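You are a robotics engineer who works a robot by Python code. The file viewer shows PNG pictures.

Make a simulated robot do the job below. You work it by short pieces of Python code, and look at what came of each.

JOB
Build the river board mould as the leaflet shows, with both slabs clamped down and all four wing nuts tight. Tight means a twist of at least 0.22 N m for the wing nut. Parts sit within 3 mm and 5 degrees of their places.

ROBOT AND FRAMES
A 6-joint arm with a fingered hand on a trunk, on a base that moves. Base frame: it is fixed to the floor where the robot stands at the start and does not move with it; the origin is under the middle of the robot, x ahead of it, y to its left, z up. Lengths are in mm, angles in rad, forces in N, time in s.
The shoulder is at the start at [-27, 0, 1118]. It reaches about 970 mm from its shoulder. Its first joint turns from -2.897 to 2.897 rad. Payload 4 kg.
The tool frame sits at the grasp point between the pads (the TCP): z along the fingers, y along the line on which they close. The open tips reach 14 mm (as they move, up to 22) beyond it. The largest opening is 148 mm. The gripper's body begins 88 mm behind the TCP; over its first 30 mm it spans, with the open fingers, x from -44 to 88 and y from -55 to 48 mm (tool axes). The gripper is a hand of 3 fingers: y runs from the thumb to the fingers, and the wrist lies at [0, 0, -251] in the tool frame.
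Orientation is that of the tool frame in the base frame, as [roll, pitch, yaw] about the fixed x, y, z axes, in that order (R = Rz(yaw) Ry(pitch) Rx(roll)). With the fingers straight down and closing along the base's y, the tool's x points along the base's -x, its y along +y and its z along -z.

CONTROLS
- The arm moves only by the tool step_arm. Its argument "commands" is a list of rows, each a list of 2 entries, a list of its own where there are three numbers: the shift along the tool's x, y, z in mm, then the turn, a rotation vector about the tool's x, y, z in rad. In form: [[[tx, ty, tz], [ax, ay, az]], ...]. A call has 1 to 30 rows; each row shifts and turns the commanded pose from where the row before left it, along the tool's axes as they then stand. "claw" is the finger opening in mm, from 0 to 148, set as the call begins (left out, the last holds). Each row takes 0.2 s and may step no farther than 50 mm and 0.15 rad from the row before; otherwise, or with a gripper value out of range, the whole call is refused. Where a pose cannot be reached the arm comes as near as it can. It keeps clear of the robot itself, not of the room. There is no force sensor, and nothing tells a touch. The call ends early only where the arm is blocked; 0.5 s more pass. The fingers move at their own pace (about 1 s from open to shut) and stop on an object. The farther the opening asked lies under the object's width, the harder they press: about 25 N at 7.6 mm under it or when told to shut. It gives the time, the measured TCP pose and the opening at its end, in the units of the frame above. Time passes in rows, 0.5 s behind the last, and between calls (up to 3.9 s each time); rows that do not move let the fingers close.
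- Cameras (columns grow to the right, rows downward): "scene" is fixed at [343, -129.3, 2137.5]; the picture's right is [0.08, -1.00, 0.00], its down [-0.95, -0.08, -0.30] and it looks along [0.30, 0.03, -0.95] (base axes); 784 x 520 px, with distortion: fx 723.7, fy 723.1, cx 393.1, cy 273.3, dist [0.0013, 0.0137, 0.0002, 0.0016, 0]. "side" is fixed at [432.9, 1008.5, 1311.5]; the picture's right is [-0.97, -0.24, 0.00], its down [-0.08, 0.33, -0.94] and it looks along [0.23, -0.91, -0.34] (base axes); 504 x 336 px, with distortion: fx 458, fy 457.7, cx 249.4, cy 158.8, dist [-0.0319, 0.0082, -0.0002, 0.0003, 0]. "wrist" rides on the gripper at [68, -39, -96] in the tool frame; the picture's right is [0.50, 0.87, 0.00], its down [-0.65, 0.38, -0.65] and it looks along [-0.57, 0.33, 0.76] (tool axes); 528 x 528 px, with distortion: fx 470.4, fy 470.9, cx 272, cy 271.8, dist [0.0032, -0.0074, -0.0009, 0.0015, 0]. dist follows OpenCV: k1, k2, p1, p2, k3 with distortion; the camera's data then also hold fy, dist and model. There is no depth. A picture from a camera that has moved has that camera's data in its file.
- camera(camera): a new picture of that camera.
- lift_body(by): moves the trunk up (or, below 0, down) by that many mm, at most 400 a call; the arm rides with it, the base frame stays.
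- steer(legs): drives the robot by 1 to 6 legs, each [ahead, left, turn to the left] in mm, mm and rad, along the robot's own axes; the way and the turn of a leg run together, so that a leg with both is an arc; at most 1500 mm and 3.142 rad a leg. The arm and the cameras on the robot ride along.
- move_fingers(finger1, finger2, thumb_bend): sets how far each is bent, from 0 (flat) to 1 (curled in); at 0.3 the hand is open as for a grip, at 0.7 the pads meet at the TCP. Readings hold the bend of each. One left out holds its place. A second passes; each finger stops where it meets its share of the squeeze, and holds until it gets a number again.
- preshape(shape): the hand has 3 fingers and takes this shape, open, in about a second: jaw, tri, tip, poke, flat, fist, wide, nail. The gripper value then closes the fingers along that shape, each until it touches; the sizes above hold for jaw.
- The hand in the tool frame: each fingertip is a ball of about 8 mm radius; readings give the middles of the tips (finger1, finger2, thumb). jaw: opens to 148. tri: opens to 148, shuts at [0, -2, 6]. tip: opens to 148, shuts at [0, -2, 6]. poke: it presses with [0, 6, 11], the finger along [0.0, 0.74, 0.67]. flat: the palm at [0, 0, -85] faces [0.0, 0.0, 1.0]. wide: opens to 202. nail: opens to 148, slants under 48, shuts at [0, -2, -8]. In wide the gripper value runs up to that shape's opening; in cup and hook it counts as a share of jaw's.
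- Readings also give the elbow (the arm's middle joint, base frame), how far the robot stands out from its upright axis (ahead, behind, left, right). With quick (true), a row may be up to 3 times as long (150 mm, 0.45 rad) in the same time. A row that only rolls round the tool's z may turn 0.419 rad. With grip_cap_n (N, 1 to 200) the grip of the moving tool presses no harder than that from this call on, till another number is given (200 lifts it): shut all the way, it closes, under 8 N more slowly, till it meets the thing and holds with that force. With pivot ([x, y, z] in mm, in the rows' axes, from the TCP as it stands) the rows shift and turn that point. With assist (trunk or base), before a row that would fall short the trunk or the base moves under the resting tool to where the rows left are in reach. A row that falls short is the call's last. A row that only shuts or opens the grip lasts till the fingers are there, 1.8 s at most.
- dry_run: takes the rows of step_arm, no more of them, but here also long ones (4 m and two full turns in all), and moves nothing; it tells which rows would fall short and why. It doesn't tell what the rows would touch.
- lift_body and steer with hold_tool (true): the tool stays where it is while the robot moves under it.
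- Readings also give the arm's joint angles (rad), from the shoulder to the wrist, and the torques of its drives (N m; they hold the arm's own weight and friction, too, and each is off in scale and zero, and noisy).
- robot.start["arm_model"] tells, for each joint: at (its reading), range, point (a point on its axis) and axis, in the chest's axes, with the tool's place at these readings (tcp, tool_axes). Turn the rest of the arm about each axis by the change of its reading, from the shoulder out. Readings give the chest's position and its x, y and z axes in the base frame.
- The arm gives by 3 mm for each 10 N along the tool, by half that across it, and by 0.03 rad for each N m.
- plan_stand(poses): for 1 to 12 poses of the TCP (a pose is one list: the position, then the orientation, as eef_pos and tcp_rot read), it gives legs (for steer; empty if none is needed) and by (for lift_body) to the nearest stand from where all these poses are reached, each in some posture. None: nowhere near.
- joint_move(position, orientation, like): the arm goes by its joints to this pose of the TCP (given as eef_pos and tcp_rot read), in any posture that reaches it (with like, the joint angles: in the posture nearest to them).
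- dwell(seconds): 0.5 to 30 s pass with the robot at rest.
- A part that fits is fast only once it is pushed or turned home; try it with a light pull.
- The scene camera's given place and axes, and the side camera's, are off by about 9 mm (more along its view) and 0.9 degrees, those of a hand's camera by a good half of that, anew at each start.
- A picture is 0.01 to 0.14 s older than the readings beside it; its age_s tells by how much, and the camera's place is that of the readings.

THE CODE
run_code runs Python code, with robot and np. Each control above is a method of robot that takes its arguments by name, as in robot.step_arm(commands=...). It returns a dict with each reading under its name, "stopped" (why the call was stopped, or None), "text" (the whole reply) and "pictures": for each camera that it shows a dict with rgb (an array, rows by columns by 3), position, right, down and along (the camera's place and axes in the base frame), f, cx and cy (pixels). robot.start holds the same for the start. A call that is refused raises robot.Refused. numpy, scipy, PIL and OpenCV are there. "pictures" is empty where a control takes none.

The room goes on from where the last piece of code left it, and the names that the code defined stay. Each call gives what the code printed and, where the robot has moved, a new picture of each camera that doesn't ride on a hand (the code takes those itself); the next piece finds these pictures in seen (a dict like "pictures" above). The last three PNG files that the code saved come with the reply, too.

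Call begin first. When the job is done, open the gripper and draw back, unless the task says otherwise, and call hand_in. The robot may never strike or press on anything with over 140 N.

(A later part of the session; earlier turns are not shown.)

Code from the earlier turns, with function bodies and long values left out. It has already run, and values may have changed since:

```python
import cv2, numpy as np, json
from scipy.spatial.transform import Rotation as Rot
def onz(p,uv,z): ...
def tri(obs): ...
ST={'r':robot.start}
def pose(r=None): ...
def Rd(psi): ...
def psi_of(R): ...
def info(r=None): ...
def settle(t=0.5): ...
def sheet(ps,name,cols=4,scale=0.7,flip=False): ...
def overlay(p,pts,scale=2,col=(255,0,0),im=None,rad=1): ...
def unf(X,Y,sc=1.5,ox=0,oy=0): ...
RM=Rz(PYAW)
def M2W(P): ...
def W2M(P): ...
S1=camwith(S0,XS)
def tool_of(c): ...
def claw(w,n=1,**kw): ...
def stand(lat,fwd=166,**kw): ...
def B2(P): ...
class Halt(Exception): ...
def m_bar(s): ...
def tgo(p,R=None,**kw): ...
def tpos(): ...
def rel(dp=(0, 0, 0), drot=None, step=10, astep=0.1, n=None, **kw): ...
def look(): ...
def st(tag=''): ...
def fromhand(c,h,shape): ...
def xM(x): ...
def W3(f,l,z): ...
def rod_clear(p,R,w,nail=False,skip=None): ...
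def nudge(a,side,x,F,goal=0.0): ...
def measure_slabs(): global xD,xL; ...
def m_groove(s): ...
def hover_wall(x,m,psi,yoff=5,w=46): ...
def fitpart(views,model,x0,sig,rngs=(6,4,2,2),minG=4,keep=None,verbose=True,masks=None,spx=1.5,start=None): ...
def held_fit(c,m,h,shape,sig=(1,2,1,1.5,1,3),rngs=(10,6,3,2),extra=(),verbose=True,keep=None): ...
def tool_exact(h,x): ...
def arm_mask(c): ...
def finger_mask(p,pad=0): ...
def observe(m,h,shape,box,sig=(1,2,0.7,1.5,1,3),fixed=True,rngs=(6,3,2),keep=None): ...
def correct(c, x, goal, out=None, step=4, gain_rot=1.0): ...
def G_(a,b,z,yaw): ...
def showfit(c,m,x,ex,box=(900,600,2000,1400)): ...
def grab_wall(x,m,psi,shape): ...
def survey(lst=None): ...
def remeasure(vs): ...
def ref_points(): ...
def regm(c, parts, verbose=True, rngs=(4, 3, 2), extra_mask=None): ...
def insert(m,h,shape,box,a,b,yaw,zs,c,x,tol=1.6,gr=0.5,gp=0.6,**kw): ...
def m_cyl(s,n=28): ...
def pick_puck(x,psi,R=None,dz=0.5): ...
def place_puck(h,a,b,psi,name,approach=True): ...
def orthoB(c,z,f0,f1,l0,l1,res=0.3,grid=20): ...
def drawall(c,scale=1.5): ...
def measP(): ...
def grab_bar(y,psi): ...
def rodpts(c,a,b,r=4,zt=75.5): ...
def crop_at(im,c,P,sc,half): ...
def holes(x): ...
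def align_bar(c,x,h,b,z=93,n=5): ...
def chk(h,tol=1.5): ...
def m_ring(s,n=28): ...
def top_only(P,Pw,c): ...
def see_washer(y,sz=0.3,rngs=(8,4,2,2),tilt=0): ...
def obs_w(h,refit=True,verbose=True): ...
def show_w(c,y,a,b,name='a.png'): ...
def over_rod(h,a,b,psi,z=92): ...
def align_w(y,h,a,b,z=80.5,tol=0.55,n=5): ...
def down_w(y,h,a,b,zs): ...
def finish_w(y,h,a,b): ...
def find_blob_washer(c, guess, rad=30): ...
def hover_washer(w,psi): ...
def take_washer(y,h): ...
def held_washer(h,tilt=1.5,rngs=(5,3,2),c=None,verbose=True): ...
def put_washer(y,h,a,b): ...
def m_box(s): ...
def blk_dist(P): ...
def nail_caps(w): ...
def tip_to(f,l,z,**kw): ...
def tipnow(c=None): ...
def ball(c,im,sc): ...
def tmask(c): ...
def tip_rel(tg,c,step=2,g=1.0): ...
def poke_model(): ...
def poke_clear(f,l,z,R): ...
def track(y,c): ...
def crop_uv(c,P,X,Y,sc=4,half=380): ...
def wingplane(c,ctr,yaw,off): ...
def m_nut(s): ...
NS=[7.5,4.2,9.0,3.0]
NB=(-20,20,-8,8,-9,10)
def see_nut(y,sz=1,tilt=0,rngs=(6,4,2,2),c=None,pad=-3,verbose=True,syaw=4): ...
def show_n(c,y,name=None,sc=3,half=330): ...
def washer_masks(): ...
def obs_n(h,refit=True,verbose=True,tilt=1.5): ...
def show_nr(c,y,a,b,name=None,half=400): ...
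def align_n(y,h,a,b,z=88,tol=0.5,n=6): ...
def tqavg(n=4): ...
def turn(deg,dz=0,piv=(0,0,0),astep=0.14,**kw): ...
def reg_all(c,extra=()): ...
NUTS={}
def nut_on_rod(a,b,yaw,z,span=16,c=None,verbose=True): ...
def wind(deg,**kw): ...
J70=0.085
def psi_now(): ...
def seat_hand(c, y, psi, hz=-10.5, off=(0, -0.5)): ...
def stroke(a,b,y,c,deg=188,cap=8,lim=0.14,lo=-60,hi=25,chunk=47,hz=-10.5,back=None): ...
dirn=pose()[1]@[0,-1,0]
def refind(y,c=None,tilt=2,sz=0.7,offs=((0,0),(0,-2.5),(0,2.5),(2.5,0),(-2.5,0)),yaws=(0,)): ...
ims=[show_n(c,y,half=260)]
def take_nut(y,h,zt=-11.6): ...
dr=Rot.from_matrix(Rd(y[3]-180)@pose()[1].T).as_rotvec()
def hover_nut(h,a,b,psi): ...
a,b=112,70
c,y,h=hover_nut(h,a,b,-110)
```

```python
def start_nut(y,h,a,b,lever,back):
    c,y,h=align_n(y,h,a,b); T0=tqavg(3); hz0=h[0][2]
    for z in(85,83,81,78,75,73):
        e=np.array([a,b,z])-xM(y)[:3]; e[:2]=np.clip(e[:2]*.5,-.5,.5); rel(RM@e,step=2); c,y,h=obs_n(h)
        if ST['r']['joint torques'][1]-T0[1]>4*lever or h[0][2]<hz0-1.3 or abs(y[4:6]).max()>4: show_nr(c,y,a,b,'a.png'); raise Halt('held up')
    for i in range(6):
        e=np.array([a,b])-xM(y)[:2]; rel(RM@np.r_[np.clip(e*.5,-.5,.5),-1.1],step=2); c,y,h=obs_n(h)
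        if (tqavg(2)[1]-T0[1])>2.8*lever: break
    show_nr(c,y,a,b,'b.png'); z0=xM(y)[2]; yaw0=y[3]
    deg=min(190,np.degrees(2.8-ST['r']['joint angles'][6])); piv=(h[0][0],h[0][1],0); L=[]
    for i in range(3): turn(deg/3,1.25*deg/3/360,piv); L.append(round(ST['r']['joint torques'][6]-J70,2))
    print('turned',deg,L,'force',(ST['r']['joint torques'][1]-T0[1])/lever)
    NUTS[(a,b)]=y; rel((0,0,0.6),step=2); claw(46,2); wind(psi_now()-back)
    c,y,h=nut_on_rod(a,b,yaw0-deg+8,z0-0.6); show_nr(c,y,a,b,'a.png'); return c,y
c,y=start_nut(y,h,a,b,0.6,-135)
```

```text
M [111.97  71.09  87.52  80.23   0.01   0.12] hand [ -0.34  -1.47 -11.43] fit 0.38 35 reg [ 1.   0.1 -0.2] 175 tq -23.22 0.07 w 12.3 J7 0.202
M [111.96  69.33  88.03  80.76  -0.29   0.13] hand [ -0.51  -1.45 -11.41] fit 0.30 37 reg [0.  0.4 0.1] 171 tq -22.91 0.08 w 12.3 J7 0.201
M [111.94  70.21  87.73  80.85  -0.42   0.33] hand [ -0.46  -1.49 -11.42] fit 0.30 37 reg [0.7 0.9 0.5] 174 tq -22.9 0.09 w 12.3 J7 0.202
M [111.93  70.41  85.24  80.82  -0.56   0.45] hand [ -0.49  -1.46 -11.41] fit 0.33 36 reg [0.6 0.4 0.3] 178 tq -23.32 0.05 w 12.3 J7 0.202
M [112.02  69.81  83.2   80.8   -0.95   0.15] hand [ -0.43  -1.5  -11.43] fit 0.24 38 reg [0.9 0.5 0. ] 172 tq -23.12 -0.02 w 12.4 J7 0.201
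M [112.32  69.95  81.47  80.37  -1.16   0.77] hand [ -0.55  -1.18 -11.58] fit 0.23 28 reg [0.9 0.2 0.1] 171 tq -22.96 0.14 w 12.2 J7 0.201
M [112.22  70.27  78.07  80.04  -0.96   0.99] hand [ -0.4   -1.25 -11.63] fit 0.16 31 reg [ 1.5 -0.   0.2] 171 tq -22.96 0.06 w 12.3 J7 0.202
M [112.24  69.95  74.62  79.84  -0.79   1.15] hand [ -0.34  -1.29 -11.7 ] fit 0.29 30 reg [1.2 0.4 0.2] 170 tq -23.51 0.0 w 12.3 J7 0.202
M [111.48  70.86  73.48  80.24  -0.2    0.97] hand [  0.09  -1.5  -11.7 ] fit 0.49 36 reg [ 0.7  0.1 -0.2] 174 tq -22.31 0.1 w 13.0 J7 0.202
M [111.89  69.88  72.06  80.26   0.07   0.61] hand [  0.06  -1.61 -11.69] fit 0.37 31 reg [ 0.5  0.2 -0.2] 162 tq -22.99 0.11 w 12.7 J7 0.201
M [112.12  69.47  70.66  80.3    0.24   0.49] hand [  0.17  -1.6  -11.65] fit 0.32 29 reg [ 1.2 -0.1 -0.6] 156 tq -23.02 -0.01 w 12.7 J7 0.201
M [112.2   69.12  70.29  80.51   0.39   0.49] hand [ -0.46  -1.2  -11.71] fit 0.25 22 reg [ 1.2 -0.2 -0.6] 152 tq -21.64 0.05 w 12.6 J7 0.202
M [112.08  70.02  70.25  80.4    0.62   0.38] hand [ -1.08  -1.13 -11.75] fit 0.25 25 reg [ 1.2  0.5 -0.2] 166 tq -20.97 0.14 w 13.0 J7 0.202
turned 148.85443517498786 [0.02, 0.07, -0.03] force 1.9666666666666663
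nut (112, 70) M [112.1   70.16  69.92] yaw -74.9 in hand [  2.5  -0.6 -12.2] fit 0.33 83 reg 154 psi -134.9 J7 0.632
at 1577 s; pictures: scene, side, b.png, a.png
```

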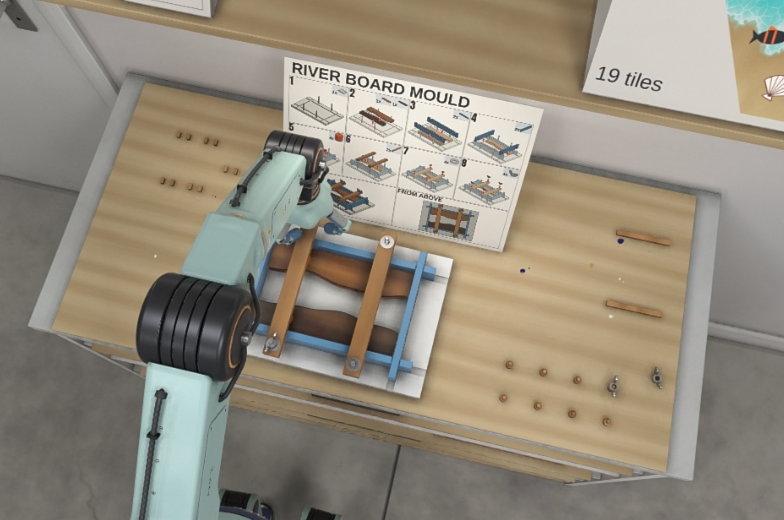

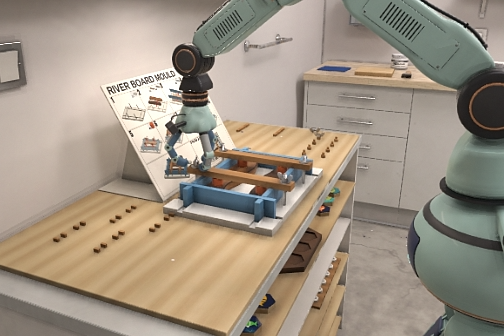

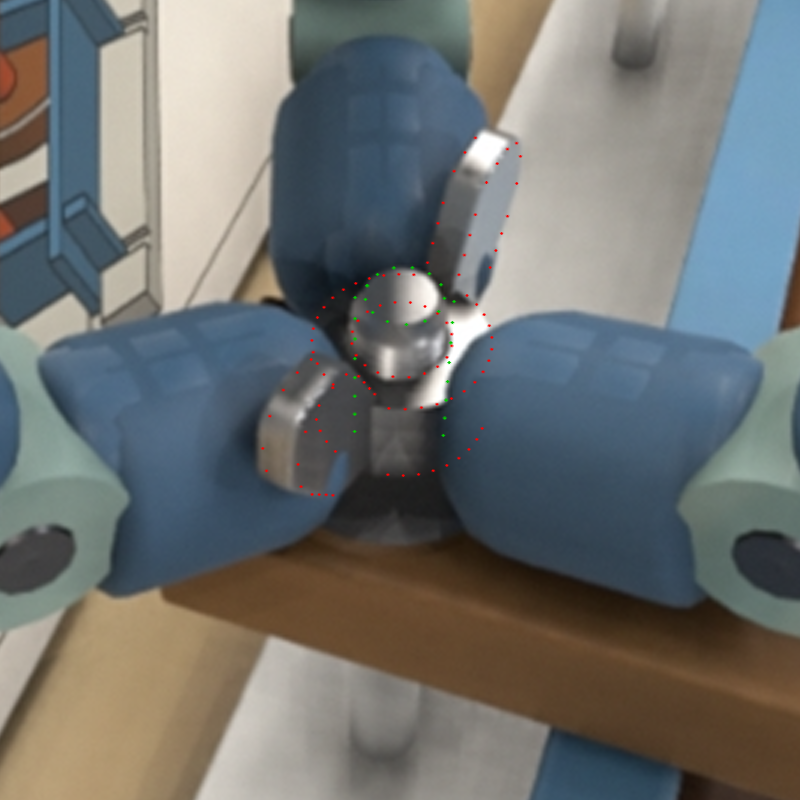

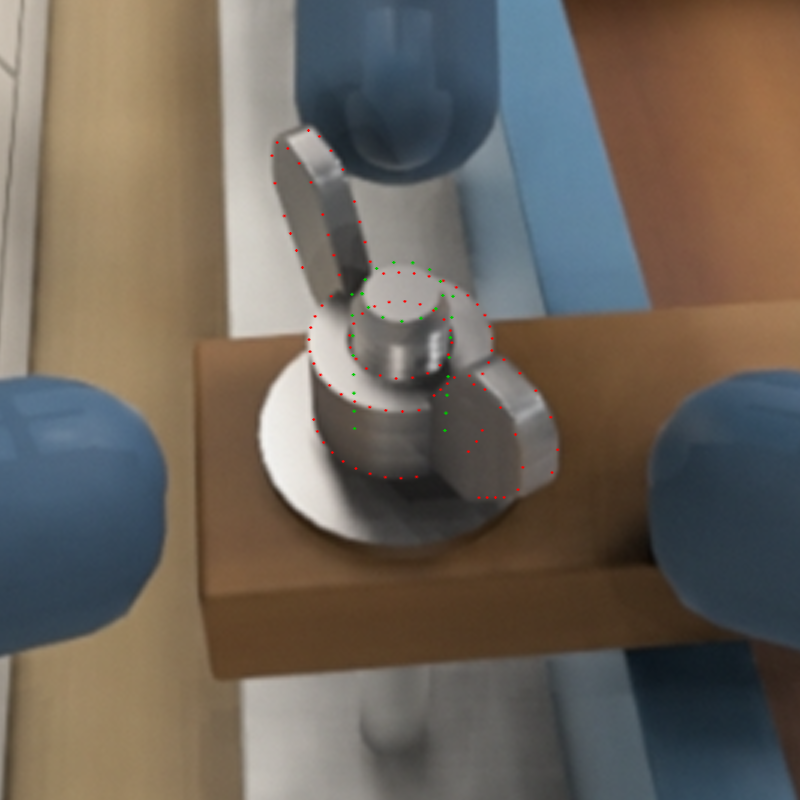

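```python
def stroke(a,b,y,c,deg=184,cap=8,lim=0.14,hi=25,chunk=47,hz=-10.5,back=None):
    psi=y[3]+180*np.floor((hi-y[3])/180); yaw0=y[3]
    seat_hand(c,y,psi,hz); claw(24,1,grip_cap_n=cap); claw(0,2); done=0; hit=False; L=[]
    deg=min(deg,np.degrees(2.92-ST['r']['joint angles'][6]))
    while done<deg-0.5:
        d=min(chunk,deg-done); turn(d,1.25*d/360,astep=0.21); done+=d; t=ST['r']['joint torques'][6]-J70
        if t>lim*0.7: t=(t+tqavg(2)[6]*2-2*J70)/3
        L.append(round(float(t),2))
        if t>lim: hit=True; break
    print('  turned %.0f'%done,'torque',L,'tips',ST['r']['fingertips'])
    if hit: turn(-6)
    claw(46,2); nyaw=yaw0-done+(5 if not hit else 22)
    npsi=nyaw+180*np.floor((hi-nyaw)/180); wind(psi_now()-(npsi if back is None else back))
    c,y,h=nut_on_rod(a,b,nyaw,W2M(y[:3])[2]-1.25*done/360,span=24 if hit else 16); print('  nut turned %.0f'%(yaw0-y[3]))
    return c,y,hit
hit=False
for i in range(6):
    if hit or W2M(y[:3])[2]<66.9: break
    c,y,hit=stroke(a,b,y,c,hi=60,back=-140)
show_nr(c,y,a,b,'a.png')
```

```text
turned 184 torque [-0.04, 0.02, 0.06, -0.01] tips [[9.7, 5.2, -8.1], [-12.7, 7.7, -9.4], [0.3, -13.6, -8.2]]
nut (112, 70) M [112.08  69.97  69.84] yaw -254.6 in hand [ -0.5  -0.7 -10.8] fit 0.30 76 reg 140 psi -140.4 J7 0.731
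  nut turned 180
  turned 184 torque [0.06, 0.09, 0.0, 0.04] tips [[11.6, 6.8, -8.6], [-9.8, 7.0, -8.5], [0.0, -13.3, -9.3]]
nut (112, 70) M [112.03  70.04  69.28] yaw -436.7 in hand [  0.4  -0.6 -10.8] fit 0.33 80 reg 136 psi -140.0 J7 0.728
  nut turned 182
  turned 184 torque [0.07, 0.06, -0.03, 0.06] tips [[10.6, 7.5, -8.8], [-10.2, 8.1, -7.1], [0.6, -13.4, -7.8]]
nut (112, 70) M [111.99  70.06  68.49] yaw -619.1 in hand [-1.4  0.6 -8.6] fit 0.39 76 reg 143 psi -140.4 J7 0.733
  nut turned 182
  turned 184 torque [-0.04, -0.03, 0.07, 0.06] tips [[12.2, 7.5, -8.3], [-10.9, 7.1, -8.9], [-0.7, -12.8, -9.6]]
nut (112, 70) M [111.95  70.08  67.96] yaw -800.4 in hand [ -0.2   0.  -10.2] fit 0.37 79 reg 125 psi -140.2 J7 0.731
  nut turned 181
  turned 184 torque [0.09, -0.01, -0.01, -0.08] tips [[11.0, 8.2, -10.3], [-10.6, 7.9, -8.2], [0.7, -14.0, -8.7]]
nut (112, 70) M [112.06  69.89  67.9 ] yaw -982.7 in hand [  0.8  -0.7 -10.9] fit 0.50 77 reg 124 psi -140.0 J7 0.731
  nut turned 182
  turned 183 torque [0.09, -0.03, 0.04, 0.09] tips [[8.7, 6.9, -8.8], [-9.9, 7.7, -7.8], [-0.2, -12.8, -9.5]]
nut (112, 70) M [111.99  70.08  66.52] yaw -1158.1 in hand [-1.5  0.4 -8.5] fit 0.37 75 reg 129 psi -139.8 J7 0.723
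  nut turned 175
at 1654 s; pictures: scene, side, a.png
```

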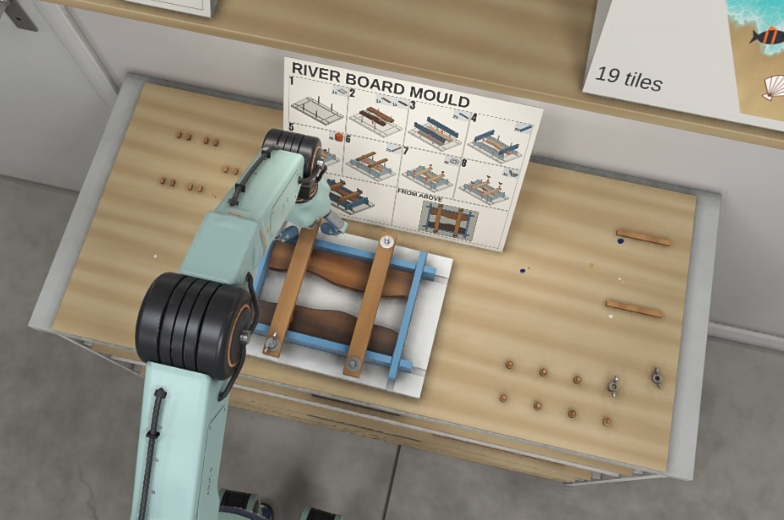

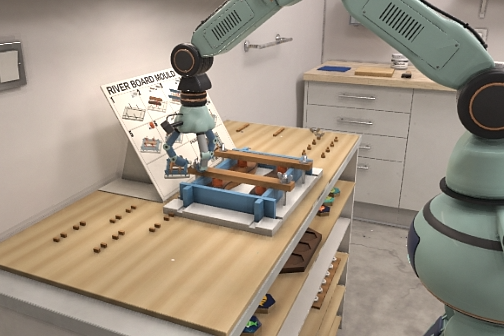

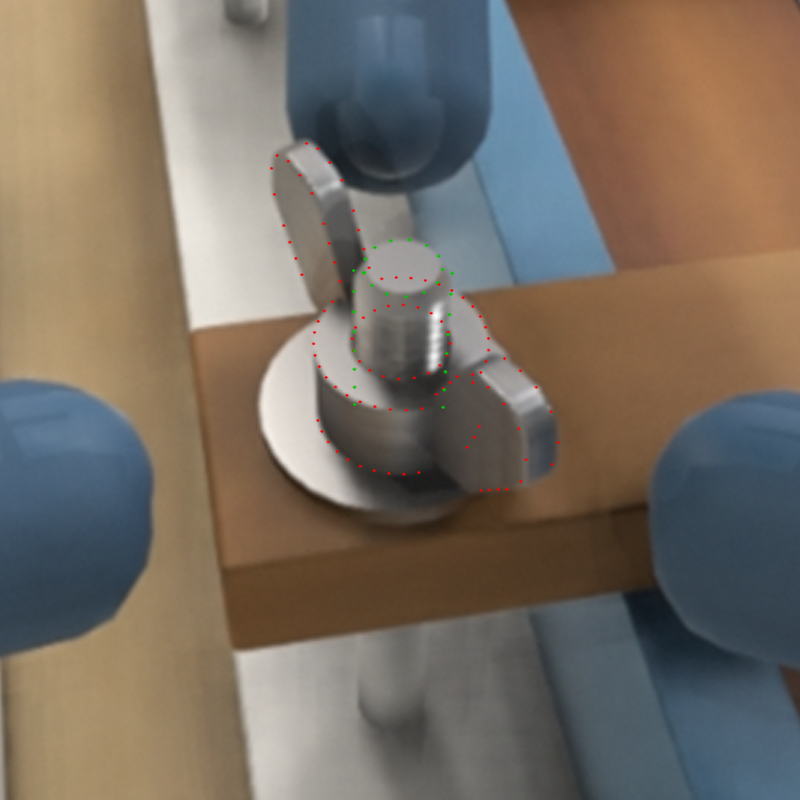

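```python
rel((0,0,35),step=8); tgo(np.r_[tpos()[:2],1005],step=20); tgo(W3(660,100,1005),Rd(-98),step=30)
stand(-400,180)
n3=onz(S1,(658,378),872.2); n4=onz(S1,(614,386),880); print(B2(n3),B2(n4))
def find_nut(c,p,sz=1.0,yaws=range(-90,90,12),rad=0):
    best=None; mk=[finger_mask(c,-2)]
    for yw in yaws:
        y=fitpart([c],m_nut,np.r_[p,yw,0,0,NS],[3,3,sz,8,0,0,0,0,0,0],rngs=(10,6,3,2),masks=mk,minG=3,verbose=False); sc=ST['fit'][0]-0.012*ST['fit'][1]
        if best is None or sc<best[0]: best=(sc,y,ST['fit'])
    print(B2(best[1][:3]),best[1][3],best[2]); return best[1]
tgo(np.r_[n3[:2],1000],Rd(-8),step=35); tgo(np.r_[n3[:2],915],step=25); c3=look()
tgo(np.r_[n4[:2],925],step=25); c4=look(); tgo(np.r_[n4[:2],925],Rd(-128)); c5=look()
sheet([overlay(c,[n3,n4],1,rad=2) for c in(c3,c4,c5)],'a.png',3,1,True)
```

```text
stand: fwd 182 lat -391 head -0.130
[ 668.599 -495.809  872.2  ] [ 636.813 -420.871  880.   ]
at 1674 s; pictures: scene, side, a.png
```

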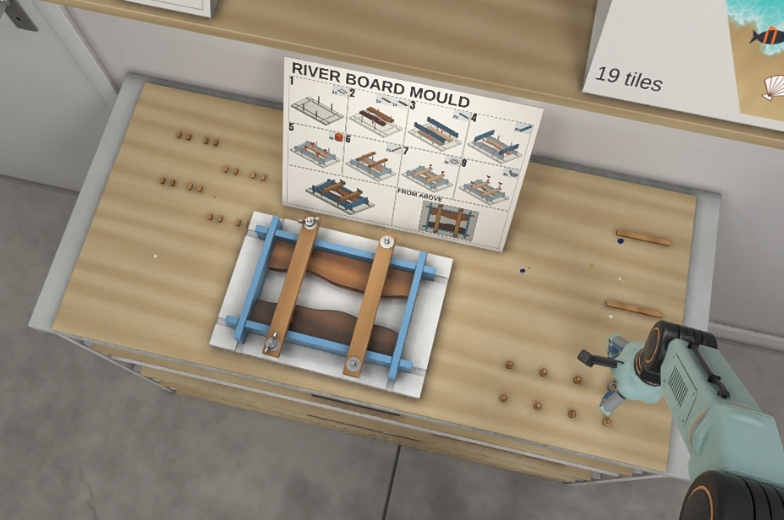

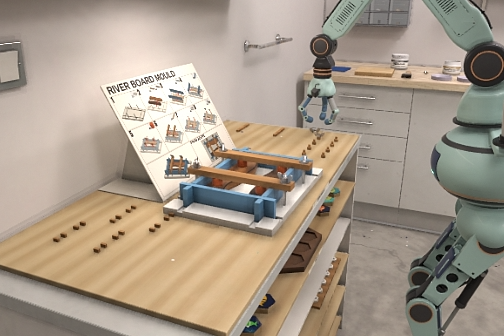

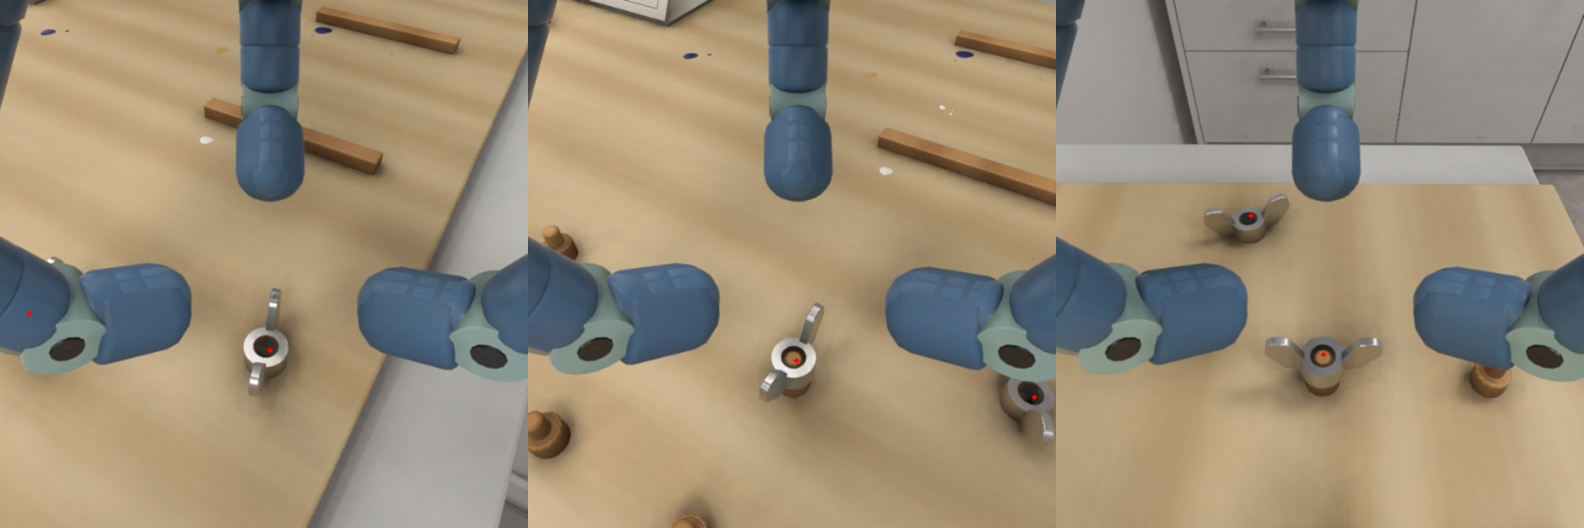

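```python
y3n=find_nut(c3,onz(c3,unf(265,346,1),872.2),0.3,yaws=(0,8,16))
P,e=tri([(c4,unf(793,356,1,528,0)),(c5,unf(1323,355,1,1056,0))]); print(B2(P),e)
y4n=fitpart([c4,c5],m_nut,np.r_[P,-8,0,0,NS],[2,2,2,6,2,2,0,0,0,0],rngs=(6,3,2),minG=3); print(B2(y4n[:3]))
y=y3n.copy(); psi=y[3]-180 if y[3]>30 else y[3]; print(psi)
tgo(np.r_[y[:2],925],Rd(psi),claw=36,step=25); Rt=pose()[1]
tgo(y[:3]+[0,0,22]+Rt@[0,1.2,0],step=10); c,y,h=see_nut(y)
rel(pose()[1]@(h[0]-[0,-1.2,0]),(0,0,(y[3]-psi_of(pose()[1])+90)%180-90),step=6); c,y,h=see_nut(y); show_n(c,y,'a.png')
if ST['fit'][1]>60: c,y,h=take_nut(y,h)
```

```text
[ 669.217 -493.806  872.196] 9.29764413793918 (np.float64(0.10662710910793144), 96)
[ 636.906 -419.648  881.639] [0.02, 0.02]
fit [ 572.89 -503.71  881.32   -8.59    0.32    0.31    7.5     4.2     9.      3.  ] med 0.21 px n [103, 107] sd [0.07 0.06 0.12 0.35 0.62 0.63]
[ 636.983 -419.727  881.317]
9.29764413793918
nut in hand [-0.16 -1.85 21.23] ypr [ 0.6 -0.  -0.3] z 872.3 fit 0.16 97 tips [[21.7, 13.3, -8.4], [-23.0, 13.3, -7.7], [-0.3, -25.5, -8.2]] tq -20.35
nut in hand [ 0.25 -0.51  0.02] ypr [-0.   0.1 -0.4] z 872.8 fit 0.23 94 tips [[21.7, 13.3, -8.4], [-23.0, 13.3, -7.7], [-0.3, -25.5, -8.2]] tq -20.96
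nut in hand [  0.76  -1.52 -11.19] ypr [ 0.2  0.  -0.3] z 872.7 fit 0.27 90 tips [[21.7, 13.3, -8.4], [-23.0, 13.3, -7.7], [-0.3, -25.5, -8.2]] tq -21.22
nut in hand [  0.7   -1.43 -11.48] ypr [ 0.1  0.  -0.3] z 872.6 fit 0.28 90 tips [[21.7, 13.3, -8.4], [-23.0, 13.3, -7.7], [-0.3, -25.5, -8.2]] tq -19.74
 p [ 594.816 -580.452  860.542] w 11.7 tips [[9.6, 5.2, -7.1], [-7.8, 4.7, -7.4], [0.5, -18.1, -7.7]] tq [0.66, -20.12, 0.02, -3.97, 0.07, -0.02, 0.07]
nut in hand [  1.76  -1.9  -11.44] ypr [ 3.1  0.2 -1.4] z 882.4 fit 0.81 27 tips [[9.3, 5.2, -8.8], [-7.6, 6.0, -8.6], [-0.1, -17.8, -8.2]] tq -20.57
at 1688 s; pictures: scene, side, a.png, b.png
```

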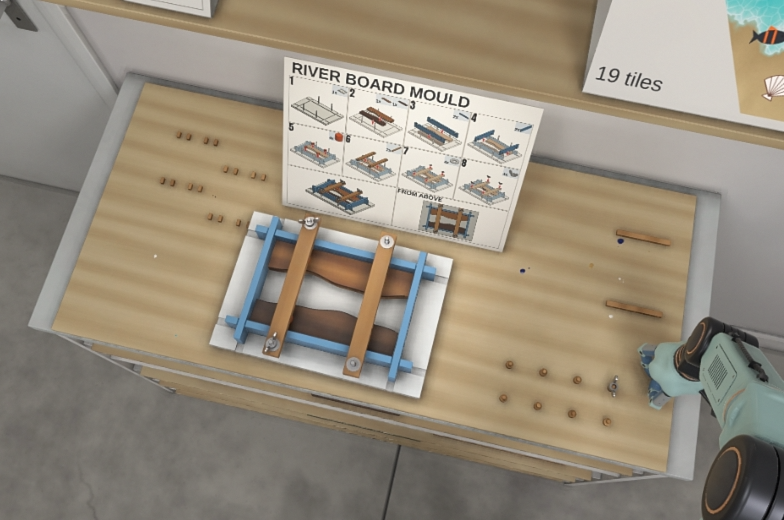

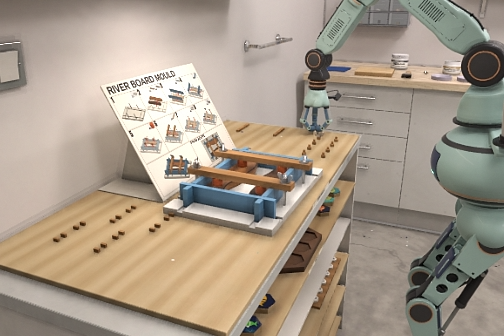

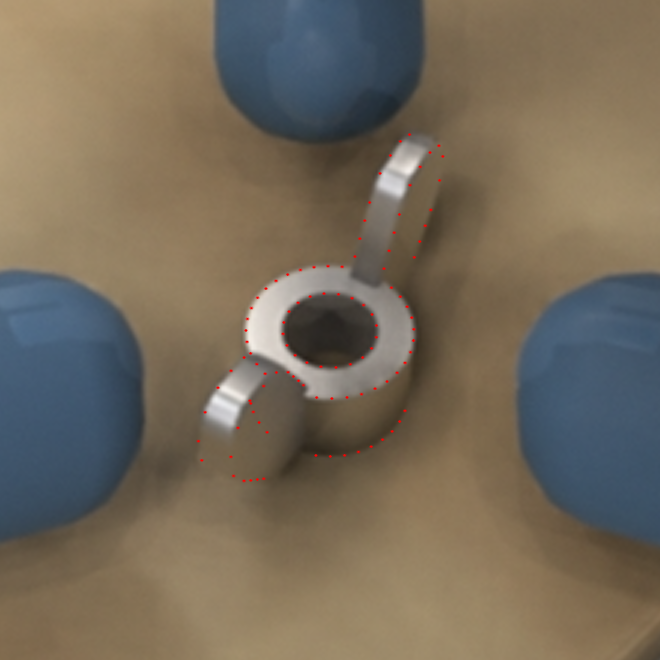

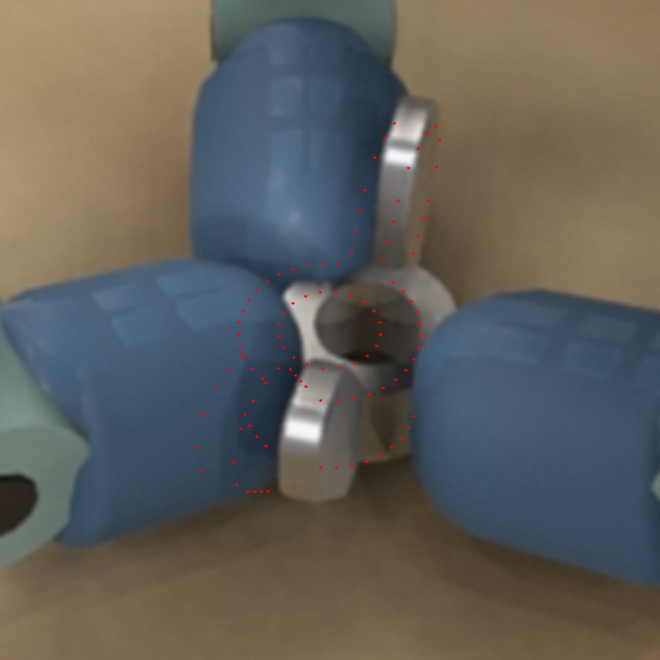

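```python
c=look(); s=fromhand(c,(np.array([-0.5,-4.5,-11.4]),h[1]),NS); s[4:6]=0
c,y,h=refind(s,c,tilt=3,sz=1,offs=((0,0),(1.5,0),(-1.5,0),(0,1.5),(0,-1.5)),yaws=(0,6,12,18)); show_n(c,y,'a.png')
```

```text
nut in hand [ -0.09  -4.46 -11.71] ypr [13.1 -1.6 -4.5] z 882.5 fit 0.28 46 tips [[9.3, 5.2, -8.8], [-7.6, 6.0, -8.6], [-0.1, -17.8, -8.2]] tq -20.9
at 1689 s; pictures: scene, side, a.png
```

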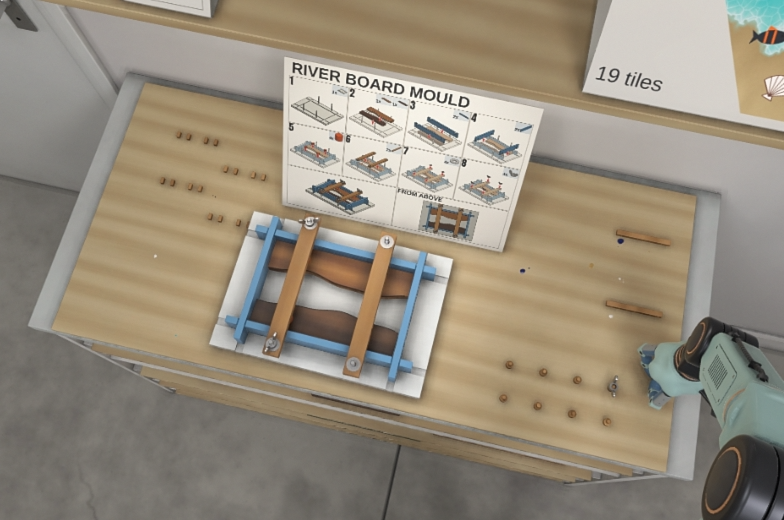

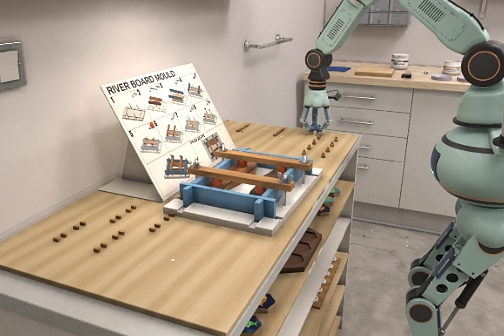

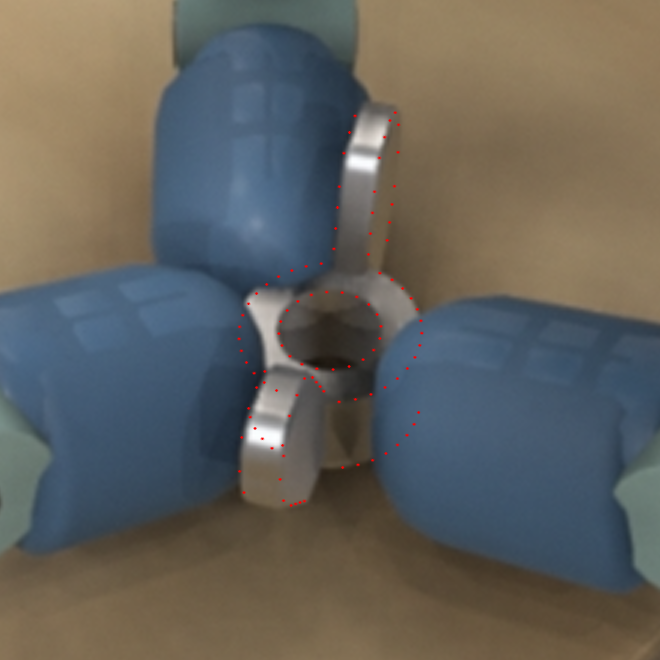

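```python
rel((0,0,872.9-y[2]),step=2.5); settle(); st(); claw(36,2); c=look(); s=y.copy(); s[2]=872.5; s[4:6]=0
c,y,h=refind(s,c,tilt=0,sz=1,offs=((0,0),(2,0),(-2,0),(0,2),(0,-2)),yaws=(0,-8,8)); show_n(c,y,'a.png')
rel(pose()[1]@(h[0]-[0,-1.0,-7]),(0,0,(y[3]-psi_of(pose()[1])+90)%180-90),step=2.5); c,y,h=see_nut(y)
def take_nut(y,h,zt=-10.9):
    for i in range(4):
        e=h[0]-[0,-1.0,zt]
        if abs(e[2])<0.5 and np.linalg.norm(e[:2])<1.0: break
        rel(pose()[1]@(e*[.6,.6,.85]),step=2.5); c,y,h=see_nut(y)
    claw(22,1,grip_cap_n=8); claw(0,2); st()
    rel((0,0,10),step=4); c=look(); s=fromhand(c,(np.array([-0.3,-1.8,h[0][2]]),h[1]),NS); c,y,h=refind(s,c,tilt=2,sz=1,offs=((0,0),(1,0),(-1,0),(0,-2)),yaws=(0,5,-5,10)); show_n(c,y,'b.png'); return c,y,h
c,y,h=take_nut(y,h)
```

```text
p [ 593.816 -580.252  860.742] w 12.1 tips [[7.5, 4.4, -9.2], [-8.7, 5.9, -8.8], [-0.1, -17.8, -8.2]] tq [1.34, -20.92, 0.41, -3.9, 0.01, 0.03, 0.08]
nut in hand [  0.32  -4.51 -11.51] ypr [10.8  0.1 -0.2] z 872.4 fit 0.25 96 tips [[23.2, 13.3, -9.3], [-22.2, 13.1, -8.7], [0.2, -25.4, -7.3]] tq -21.12
nut in hand [ 0.37 -0.76 -7.27] ypr [ 0.1  0.1 -0.3] z 872.4 fit 0.24 90 tips [[23.2, 13.3, -9.3], [-22.2, 13.1, -8.7], [0.2, -25.4, -7.3]] tq -20.79
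nut in hand [ 0.09 -0.58 -9.83] ypr [ 0.1  0.1 -0.3] z 873.0 fit 0.27 85 tips [[23.2, 13.3, -9.3], [-22.2, 13.1, -8.7], [0.2, -25.4, -7.3]] tq -20.75
nut in hand [  0.53  -0.78 -11.38] ypr [ 0.2  0.1 -0.3] z 872.8 fit 0.27 84 tips [[23.2, 13.3, -9.3], [-22.2, 13.1, -8.7], [0.2, -25.4, -7.3]] tq -20.68
 p [ 594.616 -584.352  861.742] w 12.0 tips [[9.6, 7.3, -8.1], [-9.7, 6.7, -9.5], [-0.1, -15.4, -8.3]] tq [1.45, -20.93, 0.41, -3.96, 0.0, 0.05, 0.12]
nut in hand [  0.82  -1.91 -11.06] ypr [-5.5 -1.7 -0.7] z 881.4 fit 0.14 29 tips [[10.3, 5.4, -8.3], [-10.2, 5.1, -9.3], [0.7, -15.1, -8.1]] tq -20.3
at 1700 s; pictures: scene, side, a.png, b.png
```

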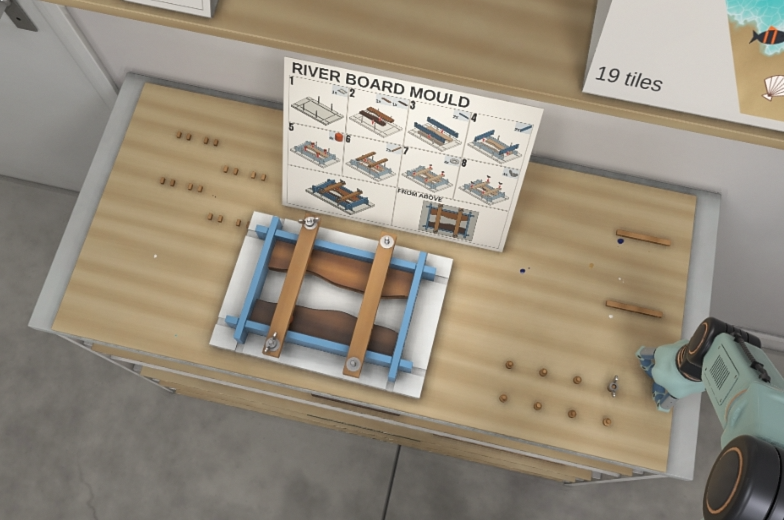

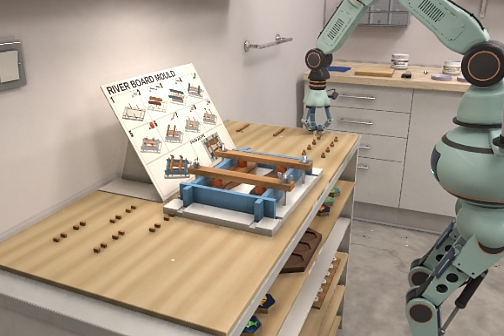

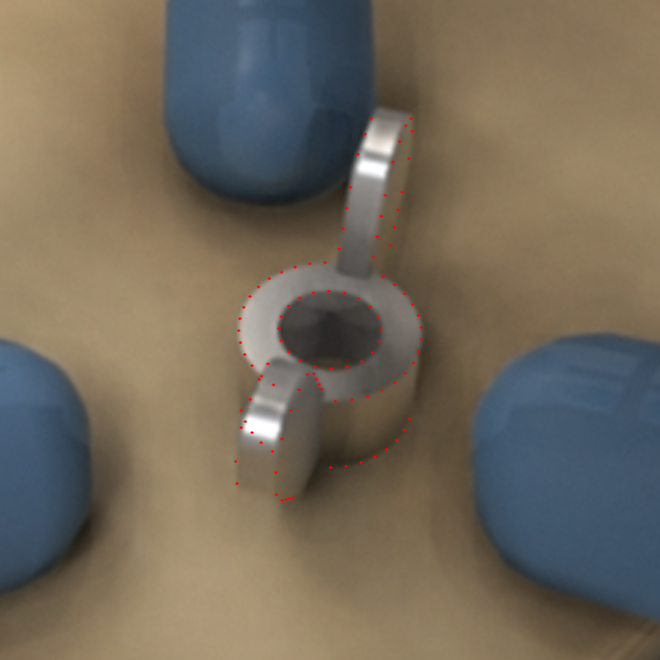

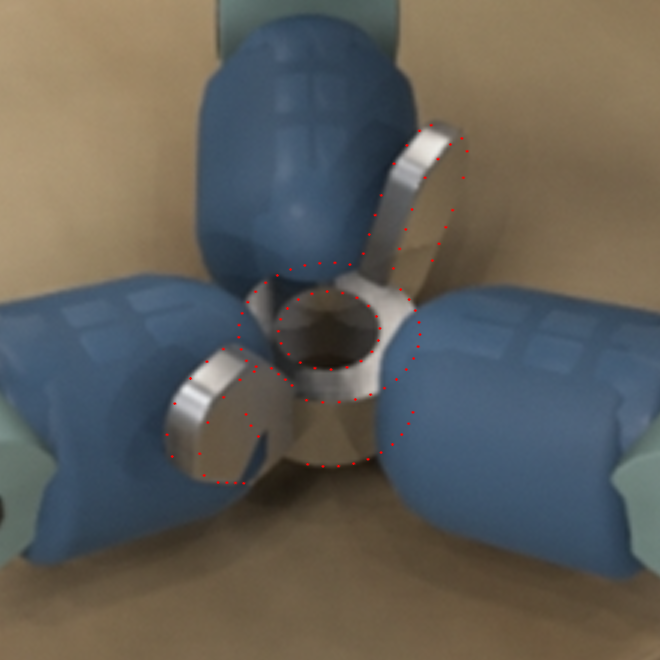

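```python
rel((0,0,40),step=8); tgo(np.r_[tpos()[:2],1005],step=15); tgo(W3(650,-400,1005),Rd(30),step=20)
stand(15,210)
a,b=112,-70
c,y,h=hover_nut(h,a,b,58)
```

```text
stand: fwd 207 lat 14 head -0.131
nut in hand [  0.43  -1.74 -10.96] ypr [-4.2 -1.4 -0.9] z 989.8 fit 0.22 36 tips [[11.3, 6.1, -8.1], [-9.8, 5.6, -9.1], [0.5, -15.1, -8.6]] tq -22.24
[113.352 -70.457 110.339  63.953  -1.545  -0.842]
t 1711.5 p [786.4 -93.2 979.2] psi 58.0 z [-0.001  0.001 -1.   ] w 11.0 q [0.01, 0.675, 0.0, 1.374, 0.003, 0.99, -2.726] base [207.1, -14.5, -0.131] trunk [-297.0, 20.0]
at 1712 s; pictures: scene, side, a.png
```

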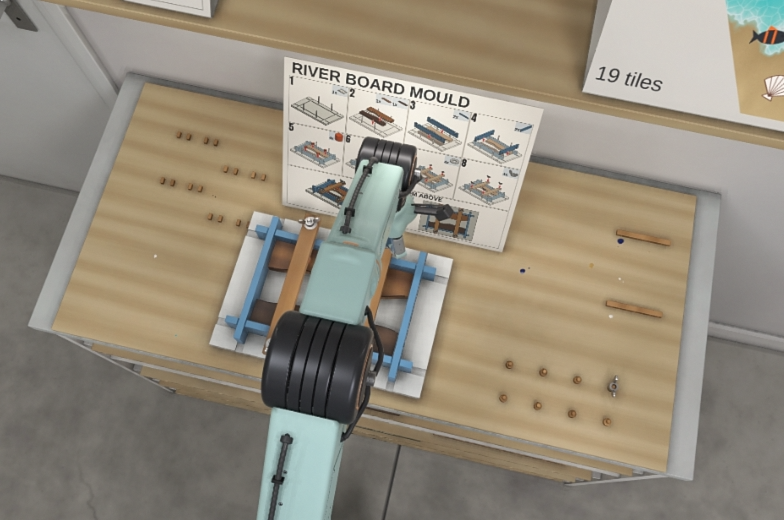

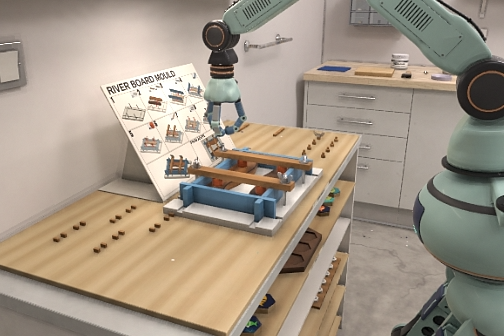

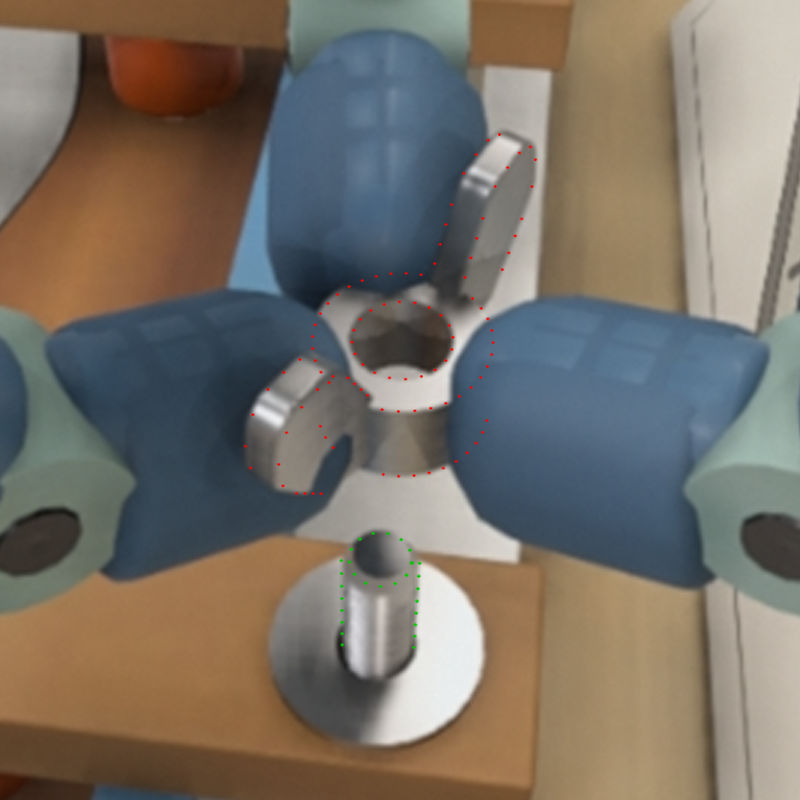

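```python
c,y=start_nut(y,h,a,b,0.6,58)
hit=False
for i in range(7):
    if hit or W2M(y[:3])[2]<67.0: break
    c,y,hit=stroke(a,b,y,c,hi=66,back=58)
show_nr(c,y,a,b,'a.png')
```

```text
M [112.45 -70.92  87.57  64.    -1.29  -0.99] hand [  0.46  -1.76 -10.97] fit 0.26 33 reg [0.9 0.3 0. ] 142 tq -23.19 0.06 w 11.0 J7 -2.726
M [111.05 -70.21  87.33  64.05  -1.21  -1.13] hand [  0.45  -1.77 -10.97] fit 0.23 33 reg [0.6 0.2 0. ] 138 tq -22.98 0.08 w 11.0 J7 -2.724
M [112.65 -70.3   87.98  64.03  -1.15  -1.15] hand [  0.43  -1.76 -10.95] fit 0.19 33 reg [ 0.3 -0.3 -0.6] 140 tq -22.82 0.13 w 11.0 J7 -2.724
M [111.64 -70.4   87.83  64.12  -1.01  -1.29] hand [  0.47  -1.79 -10.96] fit 0.21 34 reg [ 0.2 -0.3 -0.1] 140 tq -22.71 0.09 w 11.0 J7 -2.724
M [111.91 -70.55  85.58  63.36  -0.98  -1.27] hand [  0.4   -1.99 -10.95] fit 0.29 37 reg [ 1.  -0.2 -0.2] 146 tq -23.26 0.02 w 11.3 J7 -2.724
M [111.64 -68.27  82.96  64.12  -1.15  -1.34] hand [  0.39  -1.89 -10.98] fit 0.27 35 reg [-0.  -0.  -0.6] 134 tq -22.91 0.09 w 11.4 J7 -2.724
M [111.69 -69.71  81.02  64.96  -1.38  -1.44] hand [  0.29  -1.86 -11.06] fit 0.22 34 reg [ 0.8  0.1 -0.5] 134 tq -23.0 0.05 w 11.4 J7 -2.724
M [111.83 -69.58  77.89  65.88  -1.57  -1.31] hand [ -0.02  -1.74 -10.99] fit 0.40 32 reg [ 0.4  0.1 -0.5] 115 tq -22.95 0.05 w 11.4 J7 -2.724
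M [111.92 -70.01  75.41  65.59  -1.7   -1.22] hand [ -0.04  -1.76 -10.98] fit 0.08 35 reg [ 0.4  0.3 -0.3] 119 tq -22.97 0.1 w 11.4 J7 -2.724
M [112.   -69.89  73.33  65.43  -1.84  -1.32] hand [ -0.01  -1.8  -10.97] fit 0.21 35 reg [ 0.2 -0.2 -0.5] 116 tq -23.35 0.07 w 11.4 J7 -2.724
M [112.07 -69.76  72.23  65.6   -1.88  -1.29] hand [ -0.1   -1.77 -10.97] fit 0.19 32 reg [ 1.3  0.4 -0.6] 118 tq -23.22 0.02 w 11.4 J7 -2.724
M [112.15 -69.59  70.64  66.5   -1.8   -1.42] hand [ -0.35  -1.64 -11.02] fit 0.26 33 reg [ 0.5 -0.4 -0.2] 126 tq -23.56 0.09 w 11.4 J7 -2.724
M [112.16 -69.28  70.25  66.59  -1.75  -1.65] hand [ -0.83  -1.57 -11.08] fit 0.30 31 reg [ 0.5 -0.4 -0.2] 133 tq -22.08 0.09 w 11.7 J7 -2.724
M [112.22 -68.98  69.88  66.67  -1.67  -1.59] hand [ -1.25  -1.53 -11.19] fit 0.22 29 reg [ 0.9 -0.8 -0.3] 132 tq -20.47 0.16 w 12.0 J7 -2.726
turned 190 [-0.04, 0.03, 0.09] force 2.3999999999999964
nut (112, -70) M [112.13 -69.99  70.58] yaw -126.0 in hand [  0.2   1.7 -12.4] fit 0.29 78 reg 127 psi 58.0 J7 -2.723
  turned 184 torque [0.02, 0.03, -0.01, 0.07] tips [[11.1, 6.9, -8.1], [-11.4, 6.3, -8.5], [-0.1, -13.8, -8.3]]
nut (112, -70) M [112.14 -70.02  70.05] yaw -310.7 in hand [ 0.5 -0.2 -9.9] fit 0.41 89 reg 128 psi 57.8 J7 -2.717
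  nut turned 185
  turned 184 torque [-0.05, 0.09, 0.09, 0.06] tips [[10.2, 6.8, -7.6], [-10.6, 8.2, -8.6], [-0.5, -13.1, -9.4]]
nut (112, -70) M [112.16 -69.99  69.25] yaw -489.8 in hand [ 0.5 -0.7 -9.8] fit 0.40 89 reg 129 psi 57.9 J7 -2.721
  nut turned 179
  turned 184 torque [-0.04, 0.04, 0.03, -0.07] tips [[9.7, 6.7, -7.6], [-9.4, 7.1, -8.5], [0.0, -13.7, -9.4]]
nut (112, -70) M [112.25 -70.    68.99] yaw -666.3 in hand [  0.4  -0.7 -10.1] fit 0.41 86 reg 131 psi 58.1 J7 -2.728
  nut turned 176
  turned 184 torque [0.06, 0.0, -0.01, 0.01] tips [[8.2, 6.9, -6.6], [-10.2, 8.1, -8.6], [0.2, -13.8, -9.4]]
nut (112, -70) M [112.17 -70.06  68.17] yaw -842.8 in hand [-0.2 -0.1 -9.7] fit 0.40 87 reg 128 psi 57.9 J7 -2.723
  nut turned 177
  turned 184 torque [0.06, -0.07, 0.04, 0.02] tips [[8.6, 8.2, -8.0], [-10.9, 7.7, -8.5], [0.3, -12.9, -9.0]]
nut (112, -70) M [112.19 -70.03  67.58] yaw -1020.2 in hand [ 0.4 -0.7 -9.7] fit 0.39 82 reg 117 psi 58.1 J7 -2.726
  nut turned 177
  turned 184 torque [0.0, 0.06, 0.02, 0.0] tips [[10.1, 7.6, -8.8], [-10.0, 7.3, -7.5], [-0.3, -13.9, -8.9]]
nut (112, -70) M [112.23 -70.03  66.99] yaw -1199.8 in hand [  0.4  -0.1 -10.2] fit 0.39 83 reg 125 psi 58.2 J7 -2.726
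  nut turned 180
at 1818 s; pictures: scene, side, b.png, a.png
```

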